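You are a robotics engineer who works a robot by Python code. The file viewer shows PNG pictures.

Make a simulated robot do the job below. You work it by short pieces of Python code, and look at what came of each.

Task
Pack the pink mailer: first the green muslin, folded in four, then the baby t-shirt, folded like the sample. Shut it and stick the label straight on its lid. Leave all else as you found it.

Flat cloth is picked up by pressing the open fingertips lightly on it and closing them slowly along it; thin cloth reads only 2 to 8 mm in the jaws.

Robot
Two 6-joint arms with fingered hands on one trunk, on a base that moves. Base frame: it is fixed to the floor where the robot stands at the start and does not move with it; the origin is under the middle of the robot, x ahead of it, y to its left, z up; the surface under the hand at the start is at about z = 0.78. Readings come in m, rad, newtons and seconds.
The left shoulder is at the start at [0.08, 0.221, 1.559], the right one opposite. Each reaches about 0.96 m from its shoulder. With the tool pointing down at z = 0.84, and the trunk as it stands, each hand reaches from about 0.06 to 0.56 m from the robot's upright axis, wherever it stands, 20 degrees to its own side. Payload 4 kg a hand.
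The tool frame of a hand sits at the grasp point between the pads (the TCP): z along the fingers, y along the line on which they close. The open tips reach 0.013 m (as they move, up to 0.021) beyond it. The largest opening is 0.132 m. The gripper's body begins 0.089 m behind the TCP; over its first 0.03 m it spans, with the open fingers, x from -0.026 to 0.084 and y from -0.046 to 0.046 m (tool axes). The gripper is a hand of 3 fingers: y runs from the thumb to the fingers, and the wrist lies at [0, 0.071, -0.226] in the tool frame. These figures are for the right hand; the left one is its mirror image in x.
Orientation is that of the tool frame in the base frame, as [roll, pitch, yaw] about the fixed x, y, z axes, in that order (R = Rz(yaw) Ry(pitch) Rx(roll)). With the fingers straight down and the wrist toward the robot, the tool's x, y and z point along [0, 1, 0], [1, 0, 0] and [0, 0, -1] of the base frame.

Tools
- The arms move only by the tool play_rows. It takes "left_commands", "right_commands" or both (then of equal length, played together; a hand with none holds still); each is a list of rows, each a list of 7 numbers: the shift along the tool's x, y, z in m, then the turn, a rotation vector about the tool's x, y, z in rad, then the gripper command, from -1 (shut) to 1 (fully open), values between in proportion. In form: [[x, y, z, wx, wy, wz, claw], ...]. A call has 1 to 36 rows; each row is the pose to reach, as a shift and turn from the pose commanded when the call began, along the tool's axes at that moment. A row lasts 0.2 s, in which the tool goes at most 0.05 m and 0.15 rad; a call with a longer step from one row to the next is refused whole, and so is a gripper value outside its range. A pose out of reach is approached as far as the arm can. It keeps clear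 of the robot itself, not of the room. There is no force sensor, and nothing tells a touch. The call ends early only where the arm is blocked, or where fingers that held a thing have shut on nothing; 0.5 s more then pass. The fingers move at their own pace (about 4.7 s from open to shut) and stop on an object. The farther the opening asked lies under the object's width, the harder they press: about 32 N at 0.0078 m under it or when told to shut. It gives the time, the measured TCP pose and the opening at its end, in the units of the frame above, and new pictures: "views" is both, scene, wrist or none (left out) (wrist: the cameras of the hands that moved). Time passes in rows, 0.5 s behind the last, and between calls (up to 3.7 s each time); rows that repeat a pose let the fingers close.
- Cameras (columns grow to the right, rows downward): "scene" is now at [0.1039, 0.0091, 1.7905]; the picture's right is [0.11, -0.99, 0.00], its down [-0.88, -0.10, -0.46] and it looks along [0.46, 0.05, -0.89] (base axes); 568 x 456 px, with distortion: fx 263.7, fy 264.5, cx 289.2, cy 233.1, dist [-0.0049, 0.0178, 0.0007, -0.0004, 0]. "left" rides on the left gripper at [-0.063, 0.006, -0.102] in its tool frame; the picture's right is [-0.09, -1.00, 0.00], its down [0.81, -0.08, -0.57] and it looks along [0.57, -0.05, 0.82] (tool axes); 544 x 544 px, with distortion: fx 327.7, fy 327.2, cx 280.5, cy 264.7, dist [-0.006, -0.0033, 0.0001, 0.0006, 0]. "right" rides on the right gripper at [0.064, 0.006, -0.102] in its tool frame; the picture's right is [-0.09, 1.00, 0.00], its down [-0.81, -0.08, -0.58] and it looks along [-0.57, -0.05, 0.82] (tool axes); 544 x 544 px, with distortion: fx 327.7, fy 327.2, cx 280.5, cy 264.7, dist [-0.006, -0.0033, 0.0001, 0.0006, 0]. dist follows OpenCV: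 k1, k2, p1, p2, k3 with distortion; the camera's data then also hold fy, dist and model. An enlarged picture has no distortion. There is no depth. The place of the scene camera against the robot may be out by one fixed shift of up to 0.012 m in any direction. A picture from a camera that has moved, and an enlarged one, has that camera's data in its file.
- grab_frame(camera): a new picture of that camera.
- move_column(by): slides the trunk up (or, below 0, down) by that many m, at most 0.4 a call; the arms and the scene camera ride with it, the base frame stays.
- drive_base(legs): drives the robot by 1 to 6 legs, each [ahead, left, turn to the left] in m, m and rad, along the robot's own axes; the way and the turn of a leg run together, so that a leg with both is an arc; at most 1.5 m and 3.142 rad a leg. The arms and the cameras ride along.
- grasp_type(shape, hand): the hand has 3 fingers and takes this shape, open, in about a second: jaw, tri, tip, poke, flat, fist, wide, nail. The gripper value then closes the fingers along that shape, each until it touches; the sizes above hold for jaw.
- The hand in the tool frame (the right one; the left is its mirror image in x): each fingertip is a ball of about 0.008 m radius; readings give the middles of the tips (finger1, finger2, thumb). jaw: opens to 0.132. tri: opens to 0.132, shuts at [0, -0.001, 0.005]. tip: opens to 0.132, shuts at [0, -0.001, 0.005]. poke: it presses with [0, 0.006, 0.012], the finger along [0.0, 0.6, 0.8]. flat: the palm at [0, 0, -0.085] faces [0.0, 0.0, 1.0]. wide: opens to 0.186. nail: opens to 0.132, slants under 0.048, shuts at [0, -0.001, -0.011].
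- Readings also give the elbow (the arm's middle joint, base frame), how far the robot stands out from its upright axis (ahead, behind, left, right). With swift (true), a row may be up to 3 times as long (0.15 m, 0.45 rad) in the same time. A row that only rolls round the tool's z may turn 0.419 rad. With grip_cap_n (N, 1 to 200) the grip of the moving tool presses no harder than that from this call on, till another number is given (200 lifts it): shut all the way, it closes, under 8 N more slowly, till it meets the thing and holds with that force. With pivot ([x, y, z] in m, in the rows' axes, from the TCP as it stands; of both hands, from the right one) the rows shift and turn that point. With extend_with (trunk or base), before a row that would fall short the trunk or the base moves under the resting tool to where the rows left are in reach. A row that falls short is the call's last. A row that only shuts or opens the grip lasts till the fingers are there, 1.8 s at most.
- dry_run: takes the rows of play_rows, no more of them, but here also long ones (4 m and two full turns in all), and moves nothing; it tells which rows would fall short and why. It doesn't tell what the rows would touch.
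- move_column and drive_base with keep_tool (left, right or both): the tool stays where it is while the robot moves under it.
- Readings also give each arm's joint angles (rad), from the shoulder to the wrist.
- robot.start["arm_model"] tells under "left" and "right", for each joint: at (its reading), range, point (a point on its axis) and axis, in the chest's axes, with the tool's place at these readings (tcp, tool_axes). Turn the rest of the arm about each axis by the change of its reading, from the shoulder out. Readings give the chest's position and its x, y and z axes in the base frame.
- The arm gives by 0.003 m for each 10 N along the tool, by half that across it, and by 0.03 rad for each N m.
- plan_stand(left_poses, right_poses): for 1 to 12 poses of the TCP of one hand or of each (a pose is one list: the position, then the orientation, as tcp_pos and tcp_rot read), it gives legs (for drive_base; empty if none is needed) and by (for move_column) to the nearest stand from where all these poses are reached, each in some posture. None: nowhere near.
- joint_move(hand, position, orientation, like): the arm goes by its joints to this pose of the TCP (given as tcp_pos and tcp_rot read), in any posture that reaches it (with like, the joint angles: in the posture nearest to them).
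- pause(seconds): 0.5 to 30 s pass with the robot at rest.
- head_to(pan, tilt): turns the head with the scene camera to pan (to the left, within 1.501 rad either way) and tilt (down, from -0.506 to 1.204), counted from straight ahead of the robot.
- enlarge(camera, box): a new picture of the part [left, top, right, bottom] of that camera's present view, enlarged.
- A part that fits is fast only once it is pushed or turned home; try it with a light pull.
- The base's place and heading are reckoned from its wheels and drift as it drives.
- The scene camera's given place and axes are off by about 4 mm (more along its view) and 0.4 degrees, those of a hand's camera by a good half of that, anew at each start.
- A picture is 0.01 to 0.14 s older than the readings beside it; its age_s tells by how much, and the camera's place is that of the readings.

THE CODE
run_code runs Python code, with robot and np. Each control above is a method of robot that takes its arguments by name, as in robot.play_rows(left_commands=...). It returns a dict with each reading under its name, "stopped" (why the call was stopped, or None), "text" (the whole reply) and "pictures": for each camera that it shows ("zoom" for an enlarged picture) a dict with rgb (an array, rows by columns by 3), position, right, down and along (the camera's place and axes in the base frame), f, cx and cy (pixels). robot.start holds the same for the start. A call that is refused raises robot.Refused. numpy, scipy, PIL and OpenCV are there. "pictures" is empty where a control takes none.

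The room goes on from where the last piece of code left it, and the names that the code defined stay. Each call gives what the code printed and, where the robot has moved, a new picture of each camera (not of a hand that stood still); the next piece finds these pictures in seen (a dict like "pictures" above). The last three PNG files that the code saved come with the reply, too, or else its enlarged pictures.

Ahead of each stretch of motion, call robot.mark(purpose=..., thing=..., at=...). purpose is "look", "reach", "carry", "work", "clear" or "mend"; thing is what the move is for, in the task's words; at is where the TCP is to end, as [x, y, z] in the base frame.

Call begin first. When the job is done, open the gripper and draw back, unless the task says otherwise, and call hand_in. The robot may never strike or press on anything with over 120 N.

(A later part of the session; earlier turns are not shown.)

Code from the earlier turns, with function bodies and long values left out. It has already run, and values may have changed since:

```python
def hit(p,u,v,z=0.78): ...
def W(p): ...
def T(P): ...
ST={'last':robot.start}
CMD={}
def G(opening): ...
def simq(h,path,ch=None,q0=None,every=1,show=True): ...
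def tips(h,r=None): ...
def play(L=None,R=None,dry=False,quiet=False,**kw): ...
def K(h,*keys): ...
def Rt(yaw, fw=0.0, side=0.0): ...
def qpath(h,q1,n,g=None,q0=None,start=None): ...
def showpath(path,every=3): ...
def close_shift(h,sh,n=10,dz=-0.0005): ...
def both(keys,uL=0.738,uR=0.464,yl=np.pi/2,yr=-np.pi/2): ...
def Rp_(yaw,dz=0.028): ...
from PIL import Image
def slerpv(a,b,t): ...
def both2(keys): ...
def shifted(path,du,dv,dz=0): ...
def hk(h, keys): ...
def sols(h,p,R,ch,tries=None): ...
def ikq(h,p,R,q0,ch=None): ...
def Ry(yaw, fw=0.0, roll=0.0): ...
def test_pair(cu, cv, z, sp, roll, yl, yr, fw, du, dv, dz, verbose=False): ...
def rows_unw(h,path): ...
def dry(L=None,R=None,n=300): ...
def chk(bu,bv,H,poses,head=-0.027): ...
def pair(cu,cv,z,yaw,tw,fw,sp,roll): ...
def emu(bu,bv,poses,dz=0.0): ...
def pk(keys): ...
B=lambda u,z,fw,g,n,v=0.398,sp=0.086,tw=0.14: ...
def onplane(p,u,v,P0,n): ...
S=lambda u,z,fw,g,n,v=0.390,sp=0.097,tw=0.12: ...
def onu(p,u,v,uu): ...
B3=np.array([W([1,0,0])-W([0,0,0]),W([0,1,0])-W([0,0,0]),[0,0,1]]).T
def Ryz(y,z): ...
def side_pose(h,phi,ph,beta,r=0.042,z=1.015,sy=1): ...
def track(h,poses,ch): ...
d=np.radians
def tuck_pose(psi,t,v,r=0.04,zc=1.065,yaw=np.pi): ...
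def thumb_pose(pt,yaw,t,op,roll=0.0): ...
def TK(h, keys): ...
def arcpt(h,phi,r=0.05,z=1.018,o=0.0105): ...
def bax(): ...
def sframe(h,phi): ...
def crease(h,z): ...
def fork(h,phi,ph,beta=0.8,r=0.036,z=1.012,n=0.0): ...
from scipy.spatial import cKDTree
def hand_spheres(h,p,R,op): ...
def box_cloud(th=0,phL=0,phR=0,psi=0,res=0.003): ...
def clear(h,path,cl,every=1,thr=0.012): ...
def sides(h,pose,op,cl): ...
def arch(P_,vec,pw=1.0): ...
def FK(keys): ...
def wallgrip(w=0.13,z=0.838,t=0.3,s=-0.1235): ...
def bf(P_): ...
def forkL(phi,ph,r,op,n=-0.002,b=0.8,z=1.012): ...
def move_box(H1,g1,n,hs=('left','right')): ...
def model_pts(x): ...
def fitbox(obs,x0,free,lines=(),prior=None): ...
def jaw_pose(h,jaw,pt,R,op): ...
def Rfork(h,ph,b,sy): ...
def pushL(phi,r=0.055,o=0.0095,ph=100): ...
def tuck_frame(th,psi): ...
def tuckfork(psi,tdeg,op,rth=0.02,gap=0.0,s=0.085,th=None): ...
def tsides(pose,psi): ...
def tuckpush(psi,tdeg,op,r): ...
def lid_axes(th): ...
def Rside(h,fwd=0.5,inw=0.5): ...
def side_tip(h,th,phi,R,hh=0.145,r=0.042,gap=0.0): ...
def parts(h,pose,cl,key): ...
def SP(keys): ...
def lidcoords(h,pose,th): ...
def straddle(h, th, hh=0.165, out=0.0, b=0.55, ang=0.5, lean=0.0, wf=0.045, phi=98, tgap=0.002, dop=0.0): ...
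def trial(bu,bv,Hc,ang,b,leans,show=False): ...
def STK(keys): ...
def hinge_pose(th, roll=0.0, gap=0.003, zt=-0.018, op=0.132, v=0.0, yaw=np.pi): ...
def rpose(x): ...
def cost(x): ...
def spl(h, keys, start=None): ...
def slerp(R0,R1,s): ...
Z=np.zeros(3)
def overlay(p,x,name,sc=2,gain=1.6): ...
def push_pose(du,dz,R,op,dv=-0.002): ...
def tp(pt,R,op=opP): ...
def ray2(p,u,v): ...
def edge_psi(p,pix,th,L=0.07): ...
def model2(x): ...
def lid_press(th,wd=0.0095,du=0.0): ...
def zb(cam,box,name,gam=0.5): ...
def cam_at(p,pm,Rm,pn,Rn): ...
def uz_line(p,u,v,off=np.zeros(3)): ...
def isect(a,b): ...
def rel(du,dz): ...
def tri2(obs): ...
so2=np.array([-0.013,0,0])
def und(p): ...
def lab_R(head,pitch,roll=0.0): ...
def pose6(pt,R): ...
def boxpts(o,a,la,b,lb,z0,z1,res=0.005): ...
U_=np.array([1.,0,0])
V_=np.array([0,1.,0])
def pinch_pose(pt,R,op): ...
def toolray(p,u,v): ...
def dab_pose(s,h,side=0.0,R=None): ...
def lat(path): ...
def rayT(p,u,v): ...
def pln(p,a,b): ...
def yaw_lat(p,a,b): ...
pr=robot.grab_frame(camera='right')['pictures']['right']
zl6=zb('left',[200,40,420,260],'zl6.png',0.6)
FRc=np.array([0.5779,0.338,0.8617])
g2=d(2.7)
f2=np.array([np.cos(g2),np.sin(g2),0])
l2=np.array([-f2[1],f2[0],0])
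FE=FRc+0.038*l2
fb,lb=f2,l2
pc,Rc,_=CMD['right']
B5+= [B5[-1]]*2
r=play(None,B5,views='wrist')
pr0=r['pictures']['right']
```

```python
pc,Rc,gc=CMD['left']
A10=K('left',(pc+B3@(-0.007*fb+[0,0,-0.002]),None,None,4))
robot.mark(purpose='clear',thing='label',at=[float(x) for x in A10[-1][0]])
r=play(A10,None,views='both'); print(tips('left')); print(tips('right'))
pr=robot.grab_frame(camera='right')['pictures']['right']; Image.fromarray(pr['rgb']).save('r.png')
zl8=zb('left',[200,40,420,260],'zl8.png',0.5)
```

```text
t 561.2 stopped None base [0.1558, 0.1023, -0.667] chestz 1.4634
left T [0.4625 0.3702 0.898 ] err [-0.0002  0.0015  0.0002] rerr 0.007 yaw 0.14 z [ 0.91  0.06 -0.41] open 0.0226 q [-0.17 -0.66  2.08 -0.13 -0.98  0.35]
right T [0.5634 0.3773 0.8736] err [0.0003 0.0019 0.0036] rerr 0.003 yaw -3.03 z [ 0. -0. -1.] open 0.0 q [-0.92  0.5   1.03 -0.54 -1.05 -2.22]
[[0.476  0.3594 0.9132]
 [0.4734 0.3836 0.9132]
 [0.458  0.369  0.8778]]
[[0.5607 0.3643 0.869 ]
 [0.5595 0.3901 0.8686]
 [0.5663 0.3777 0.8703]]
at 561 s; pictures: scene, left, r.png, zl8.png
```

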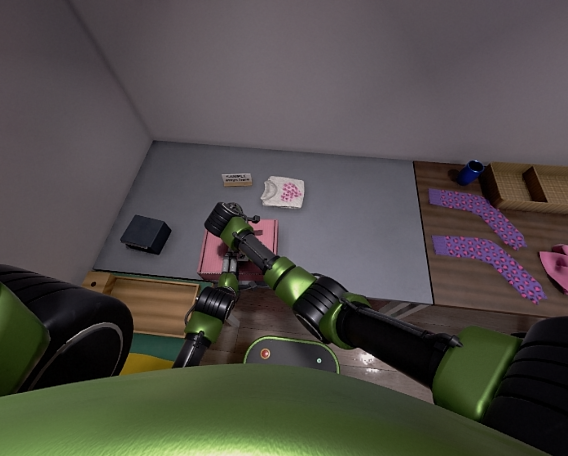

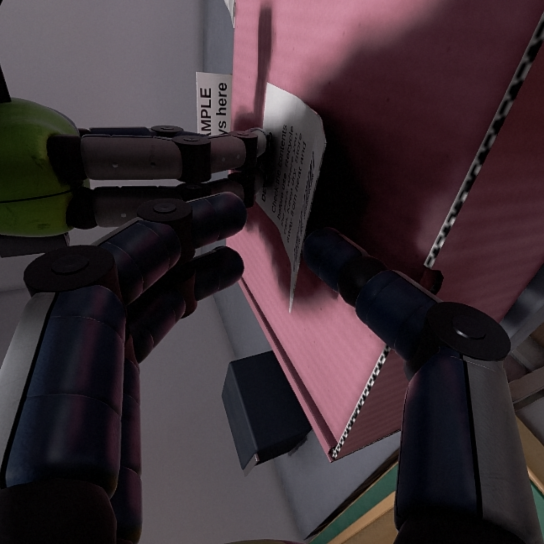

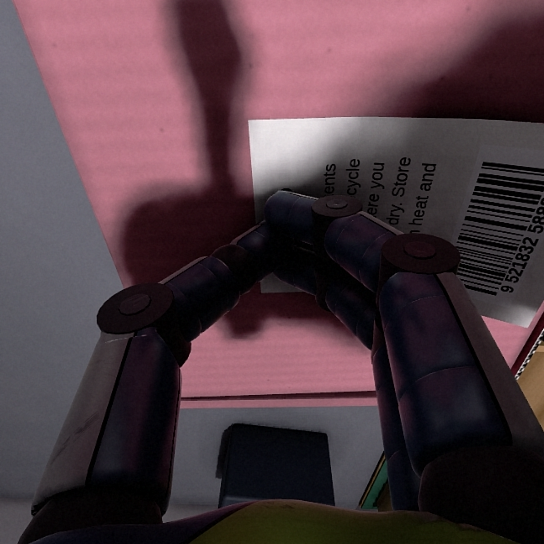

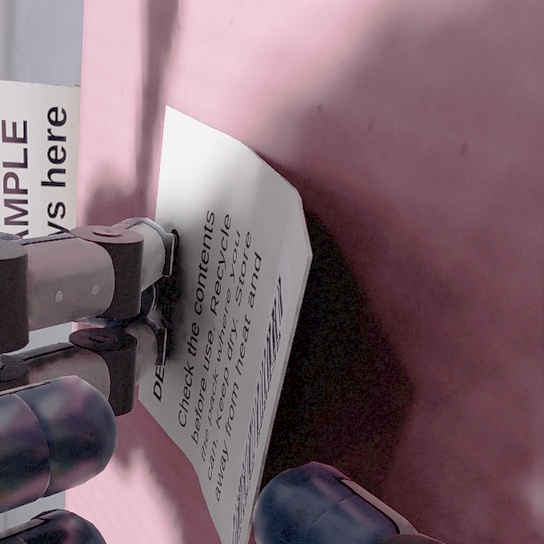

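```python
pc,Rc,gc=CMD['left']; Tc=T(pc)
Rpush=lab_R(g2,0.5)
A11=spl('left',[(pc+B3@(-0.03*fb+[0,0,0.001]),Rc,G(0.018),4),(W([0.402,0.366,0.878]),slerp(Rc,Rpush,0.6),G(0.01),4),(W([0.400,0.366,0.838]),Rpush,-1.0,4)])
envb={'box':cKDTree(boxpts(np.array([0.4285,0.37,0])-0.128*l2,f2,0.21,l2,0.256,0.782,0.861,0.003)),'table':cKDTree(boxpts([0.414,0.25],U_,0.1,V_,0.25,0.781,0.782))}
clear('left',A11,envb,thr=0.012); simq('left',A11,every=4)
if dry(A11,None):
    robot.mark(purpose='clear',thing='label',at=[float(x) for x in A11[-1][0]])
    r=play(A11,None,views='both'); print(tips('left'))
    pr=robot.grab_frame(camera='right')['pictures']['right']; Image.fromarray(pr['rgb']).save('r.png')
    zs4=zb('scene',[185,200,295,295],'zs4.png',0.7)
```

```text
l 0  box:th1 0.007
l 1  box:th0 0.008
l 2  box:th0 0.009
l 3  box:th0 0.010
l 4  box:th0 0.011
l 9  box:fa0 0.011
l 10  box:fa0 0.011
l 11  box:fa0 0.012
l 3 [-0.26 -0.73  2.11 -0.18 -0.95  0.47] err 0.0000 elb [-0.06  0.46  1.16] wr [0.26 0.36 1.06]
l 7 [-0.34 -0.78  2.08 -0.2  -0.94  0.54] err 0.0000 elb [-0.06  0.48  1.17] wr [0.23 0.36 1.04]
l 11 [-0.31 -0.73  1.96 -0.18 -0.89  0.49] err 0.0000 elb [-0.05  0.47  1.16] wr [0.24 0.36 1.01]
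dry ok
t 564.2 stopped None base [0.1558, 0.1023, -0.667] chestz 1.4635
left T [0.3999 0.3676 0.8378] err [-0.0001  0.0016 -0.0002] rerr 0.007 yaw 0.06 z [ 0.88  0.04 -0.48] open 0.0 q [-0.3  -0.74  1.96 -0.18 -0.88  0.49]
right T [0.5628 0.3773 0.8732] err [-0.0003  0.002   0.0032] rerr 0.004 yaw -3.03 z [ 0. -0. -1.] open 0.0 q [-0.92  0.5   1.03 -0.54 -1.05 -2.22]
[[0.4074 0.3557 0.84  ]
 [0.4061 0.3797 0.8395]
 [0.4002 0.3678 0.8309]]
at 564 s; pictures: scene, left, r.png, zs4.png
```

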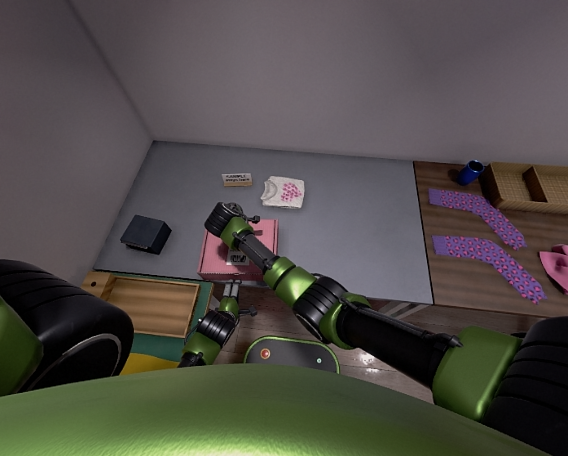

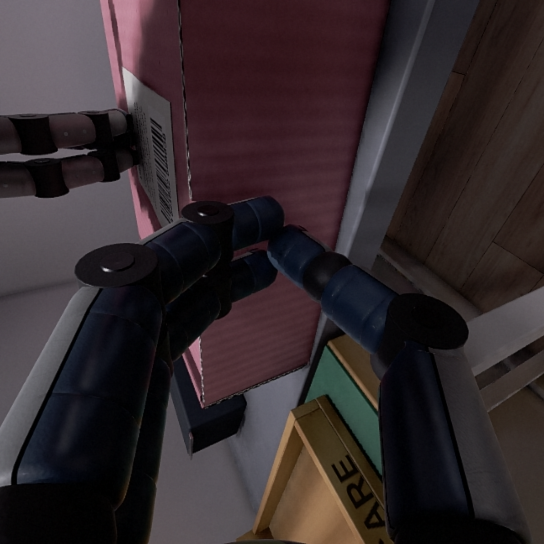

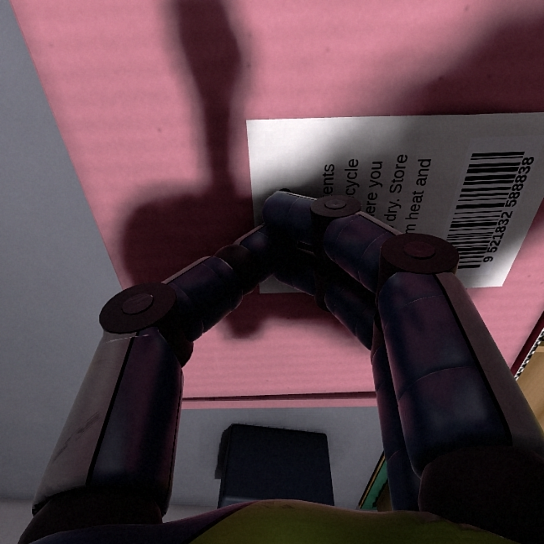

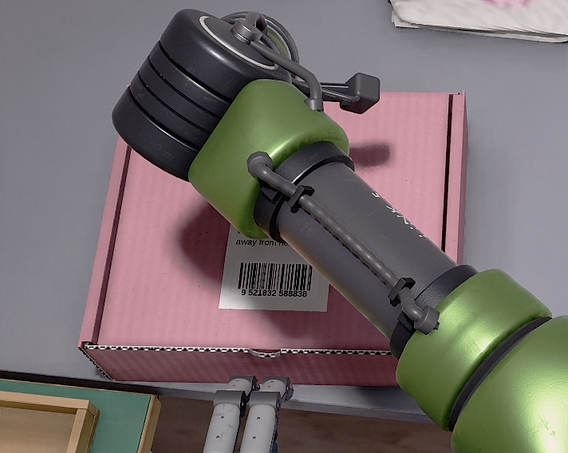

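```python
pc,Rc,_=CMD['right']
def dab(s,dw=3): 
    return [(*dab_pose(s,0.007,-0.0015),2),(*dab_pose(s,-0.004,-0.0015),2),(*dab_pose(s,-0.004,-0.0015),dw)]
B6=K('right',(*dab_pose(0.016,0.007),2),*dab(0.055),(*dab_pose(0.057,0.007,-0.0015),2),*dab(0.094))
simq('right',B6,every=9)
if dry(None,B6):
    robot.mark(purpose='work',thing='label',at=[float(x) for x in B6[-1][0]])
    r=play(None,B6,views='both'); print(tips('right'))
    zl9=zb('left',[95,50,255,250],'zl9.png',0.55)
```

```text
r 8 [-0.97  0.4   1.16 -0.55 -1.11 -2.2 ] err 0.0000 elb [0.24 0.09 1.13] wr [0.45 0.36 1.1 ]
r 17 [-1.03  0.33  1.28 -0.56 -1.17 -2.16] err 0.0000 elb [0.22 0.08 1.12] wr [0.41 0.36 1.1 ]
dry ok
t 568.1 stopped None base [0.1558, 0.1023, -0.667] chestz 1.4634
left T [0.3997 0.3674 0.8376] err [-0.0003  0.0014 -0.0004] rerr 0.007 yaw 0.06 z [ 0.88  0.04 -0.48] open 0.0 q [-0.3  -0.74  1.96 -0.18 -0.88  0.49]
right T [0.4814 0.3716 0.8712] err [-0.0009  0.0016  0.0017] rerr 0.004 yaw -3.03 z [ 0. -0. -1.] open 0.0 q [-1.04  0.32  1.29 -0.56 -1.18 -2.16]
[[0.4793 0.3597 0.8678]
 [0.476  0.3828 0.8665]
 [0.4842 0.372  0.8699]]
at 568 s; pictures: scene, right, zl9.png
```

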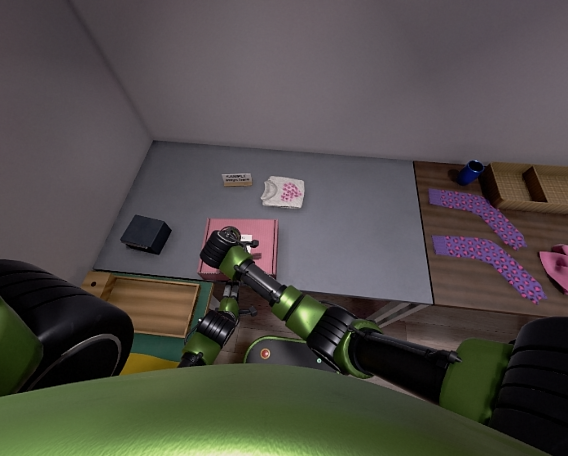

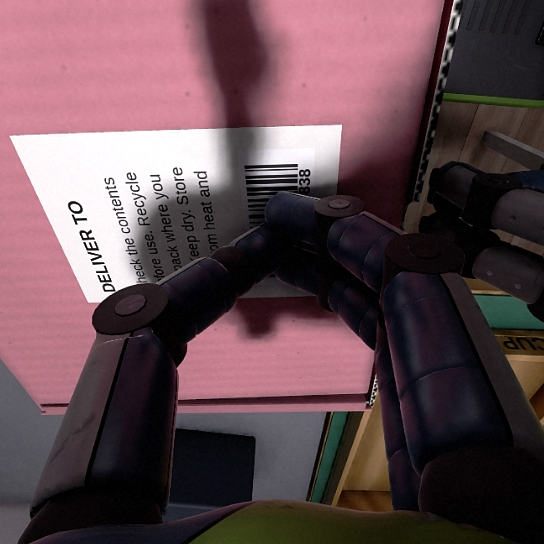

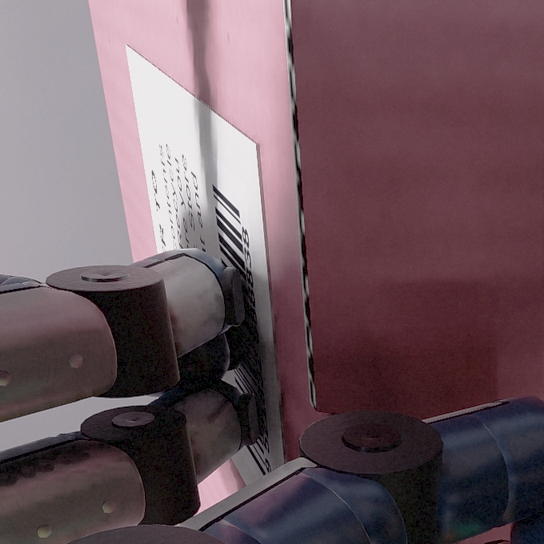

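```python
pc,Rc,_=CMD['right']
B7=K('right',(pc+B3@[0,0,-0.0015],None,None,1),(pc+B3@[0,0,-0.0015],None,None,2))
B7+=spl('right',[(pc+B3@[0,-0.003,0.025],Rc,-1.0,3),(W([0.49,0.27,0.95]),Rt(3.2,0,0.1),G(0.03),6),(W([0.50,0.10,0.97]),Rt(3.1,0.05,0.25),G(0.075),8)],start=B7[-1])
pl_,Rl_,_=CMD['left']
A12=[tuple(CMD['left'])]*7+spl('left',[(pl_+B3@[0.012,0.001,0],Rl_,-1.0,3),(pl_+B3@[0.050,0.004,0],lab_R(d(0.5),0.5),-1.0,10)])
if dry(A12,B7):
    robot.mark(purpose='mend',thing='pink mailer',at=[float(x) for x in A12[-1][0]])
    r=play(A12,B7,views='both'); print(tips('left'))
    zs4=zb('scene',[185,190,295,285],'zs4.png',0.8)
```

```text
dry ok
t 575.4 stopped None base [0.1558, 0.1023, -0.667] chestz 1.4634
left T [0.4497 0.371  0.8378] err [-0.0003  0.001  -0.0002] rerr 0.006 yaw 0.01 z [ 0.88  0.01 -0.48] open 0.0 q [-0.1  -0.63  1.92 -0.08 -0.93  0.2 ]
right T [0.4996 0.1008 0.9696] err [-0.0004  0.0008 -0.0004] rerr 0.003 yaw 3.09 z [ 0.05  0.25 -0.97] open 0.0744 q [-0.39 -0.19  2.15 -0.09 -1.2  -2.65]
[[0.4562 0.3596 0.8386]
 [0.4558 0.3829 0.8384]
 [0.4515 0.371  0.8319]]
at 575 s; pictures: scene, right, left, zs4.png
```

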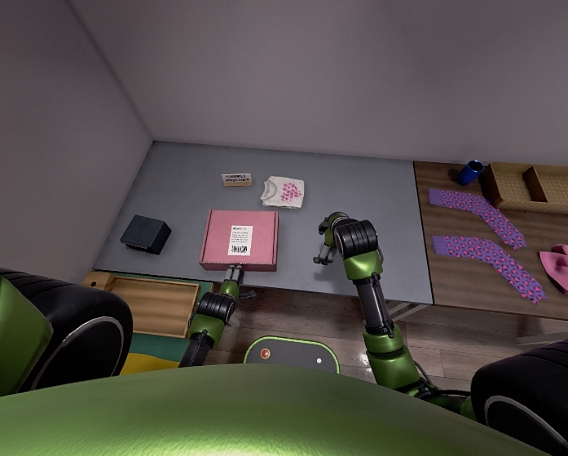

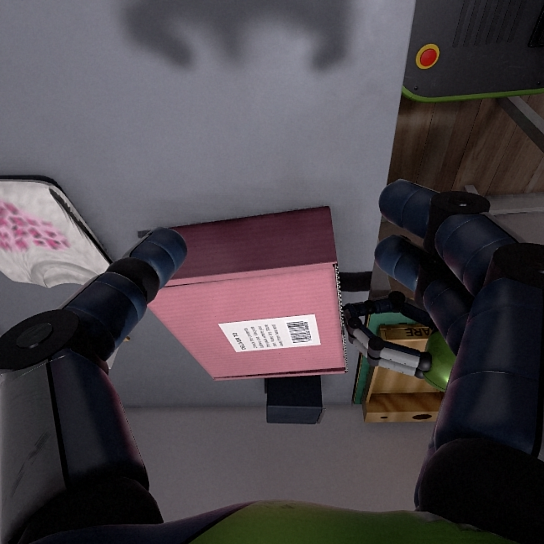

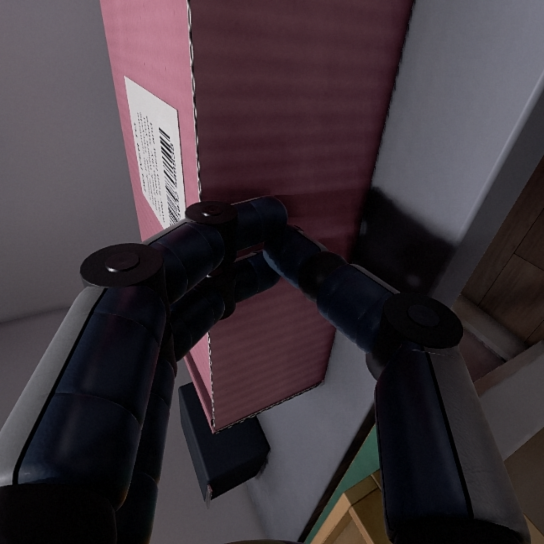

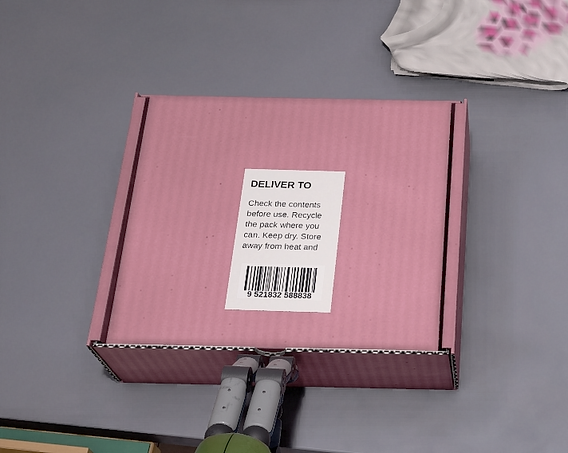

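```python
pl_,Rl_,_=CMD['left']
A13=spl('left',[(pl_+B3@[-0.028,0,0.012],Rl_,G(0.012),4),(W([0.41,0.365,0.92]),lab_R(0,0.6),G(0.055),8),(W([0.41,0.36,0.985]),lab_R(0,0.7),1.0,12)])
pr_,Rr_,_=CMD['right']
B8=K('right',(pr_,Rr_,1.0,10))
envb={'box':cKDTree(boxpts(np.array([0.465,0.372,0])-0.128*l2,f2,0.21,l2,0.256,0.782,0.861,0.003))}
clear('left',A13,envb,thr=0.012)
if dry(A13,B8):
    robot.mark(purpose='clear',thing='pink mailer',at=[float(x) for x in A13[-1][0]])
    r=play(A13,B8,views='both')
    zs4=zb('scene',[185,190,295,285],'zs4.png',0.8); zr9=zb('right',[130,195,360,425],'zr9.png',0.8); zs9=zb('scene',[100,150,330,334],'zs9.png',0.8)
```

```text
l 0  box:fb0 0.006
dry ok
t 582.7 stopped None base [0.1558, 0.1023, -0.667] chestz 1.4634
left T [0.41  0.361 0.985] err [-0.     0.001 -0.   ] rerr 0.005 yaw -0.00 z [ 0.77 -0.   -0.64] open 0.1318 q [-0.16 -0.71  2.48 -0.03 -1.6   0.2 ]
right T [0.4997 0.1008 0.9696] err [-0.0003  0.0008 -0.0004] rerr 0.003 yaw 3.09 z [ 0.05  0.25 -0.97] open 0.1318 q [-0.39 -0.18  2.15 -0.09 -1.2  -2.65]
at 583 s; pictures: scene, right, left, zs4.png, zr9.png, zs9.png
```

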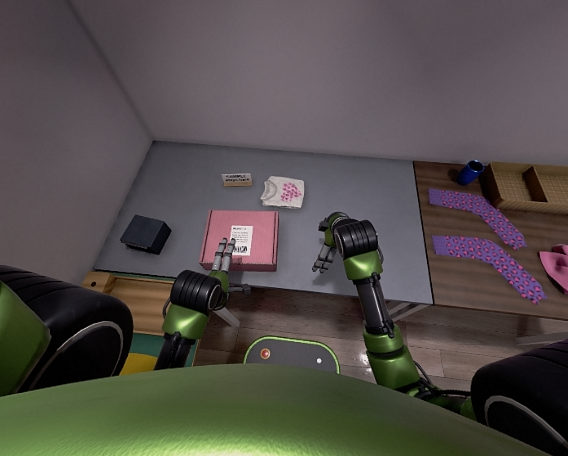

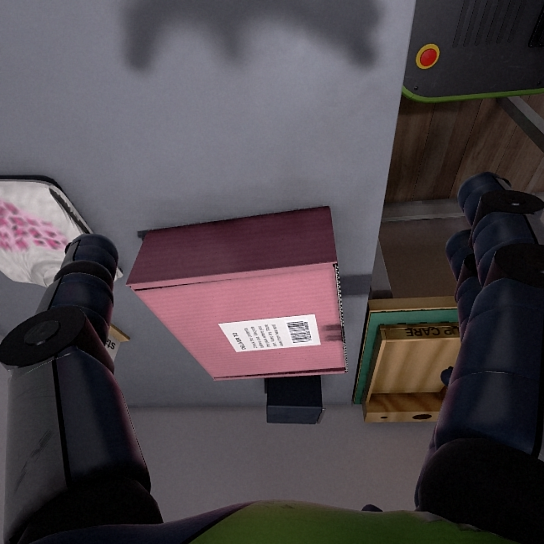

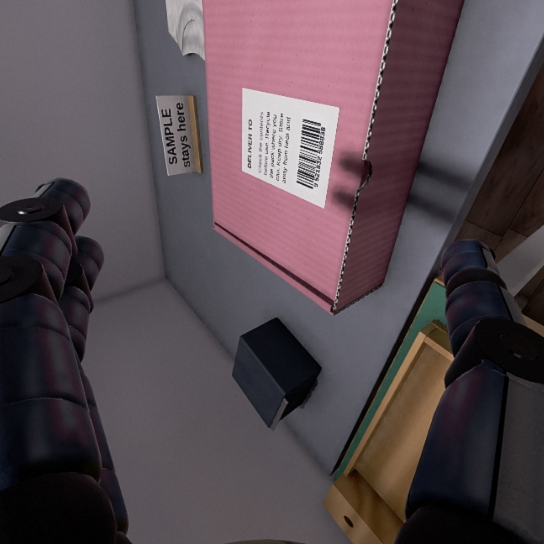

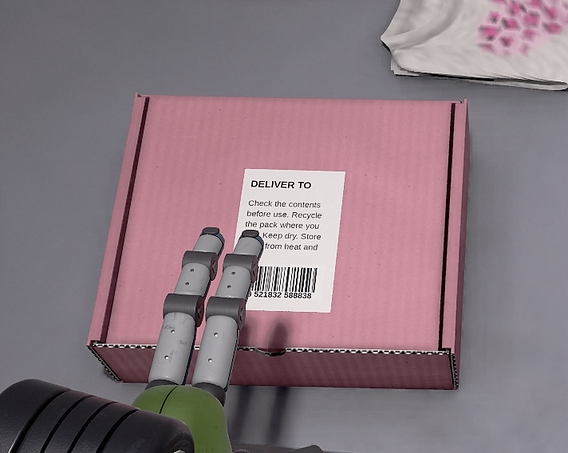

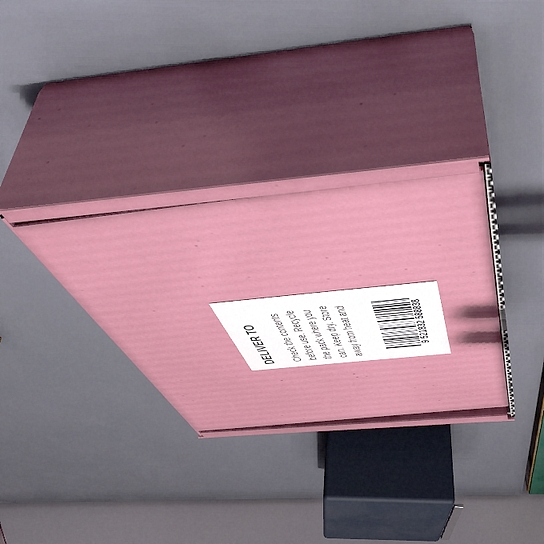

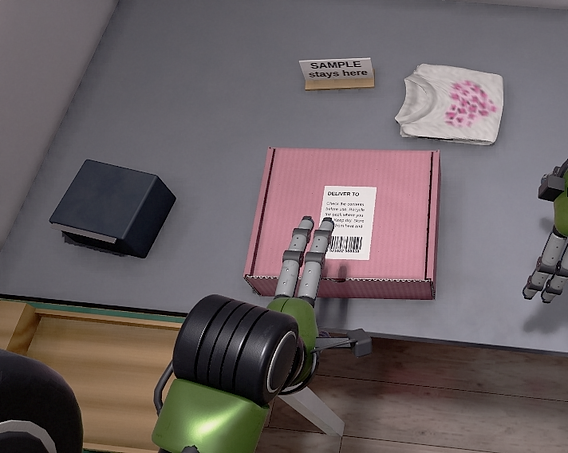

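```python
Lc=[T(hit(zs4,u,v,0.860))+so2 for u,v in [(150,97),(451,102),(440,348),(108,343)]]
Lb=[T(hit(zs4,u,v,0.860))+so2 for u,v in [(245,169),(345,171),(331,313),(225,309)]]
ang=lambda a,b:np.degrees(np.arctan2(*(b-a)[[1,0]]))
print('lid',[round(ang(Lc[3],Lc[0]),1),round(ang(Lc[2],Lc[1]),1)],'label',[round(ang(Lb[3],Lb[0]),1),round(ang(Lb[2],Lb[1]),1)])
print('lid centre',np.round(np.mean(Lc,0),3),'label centre',np.round(np.mean(Lb,0),3))
zl9=zb('left',[200,60,400,260],'zl9.png',0.8)
```

```text
lid [np.float64(3.4), np.float64(3.2)] label [np.float64(2.5), np.float64(2.6)]
lid centre [0.57  0.376 0.86 ] label centre [0.551 0.374 0.86 ]
at 583 s; pictures: zl9.png
```

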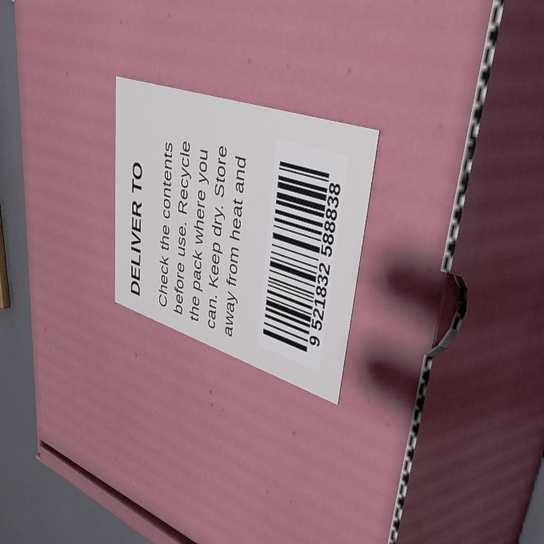

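Request:
hand_in()

```text
Handed in.
```

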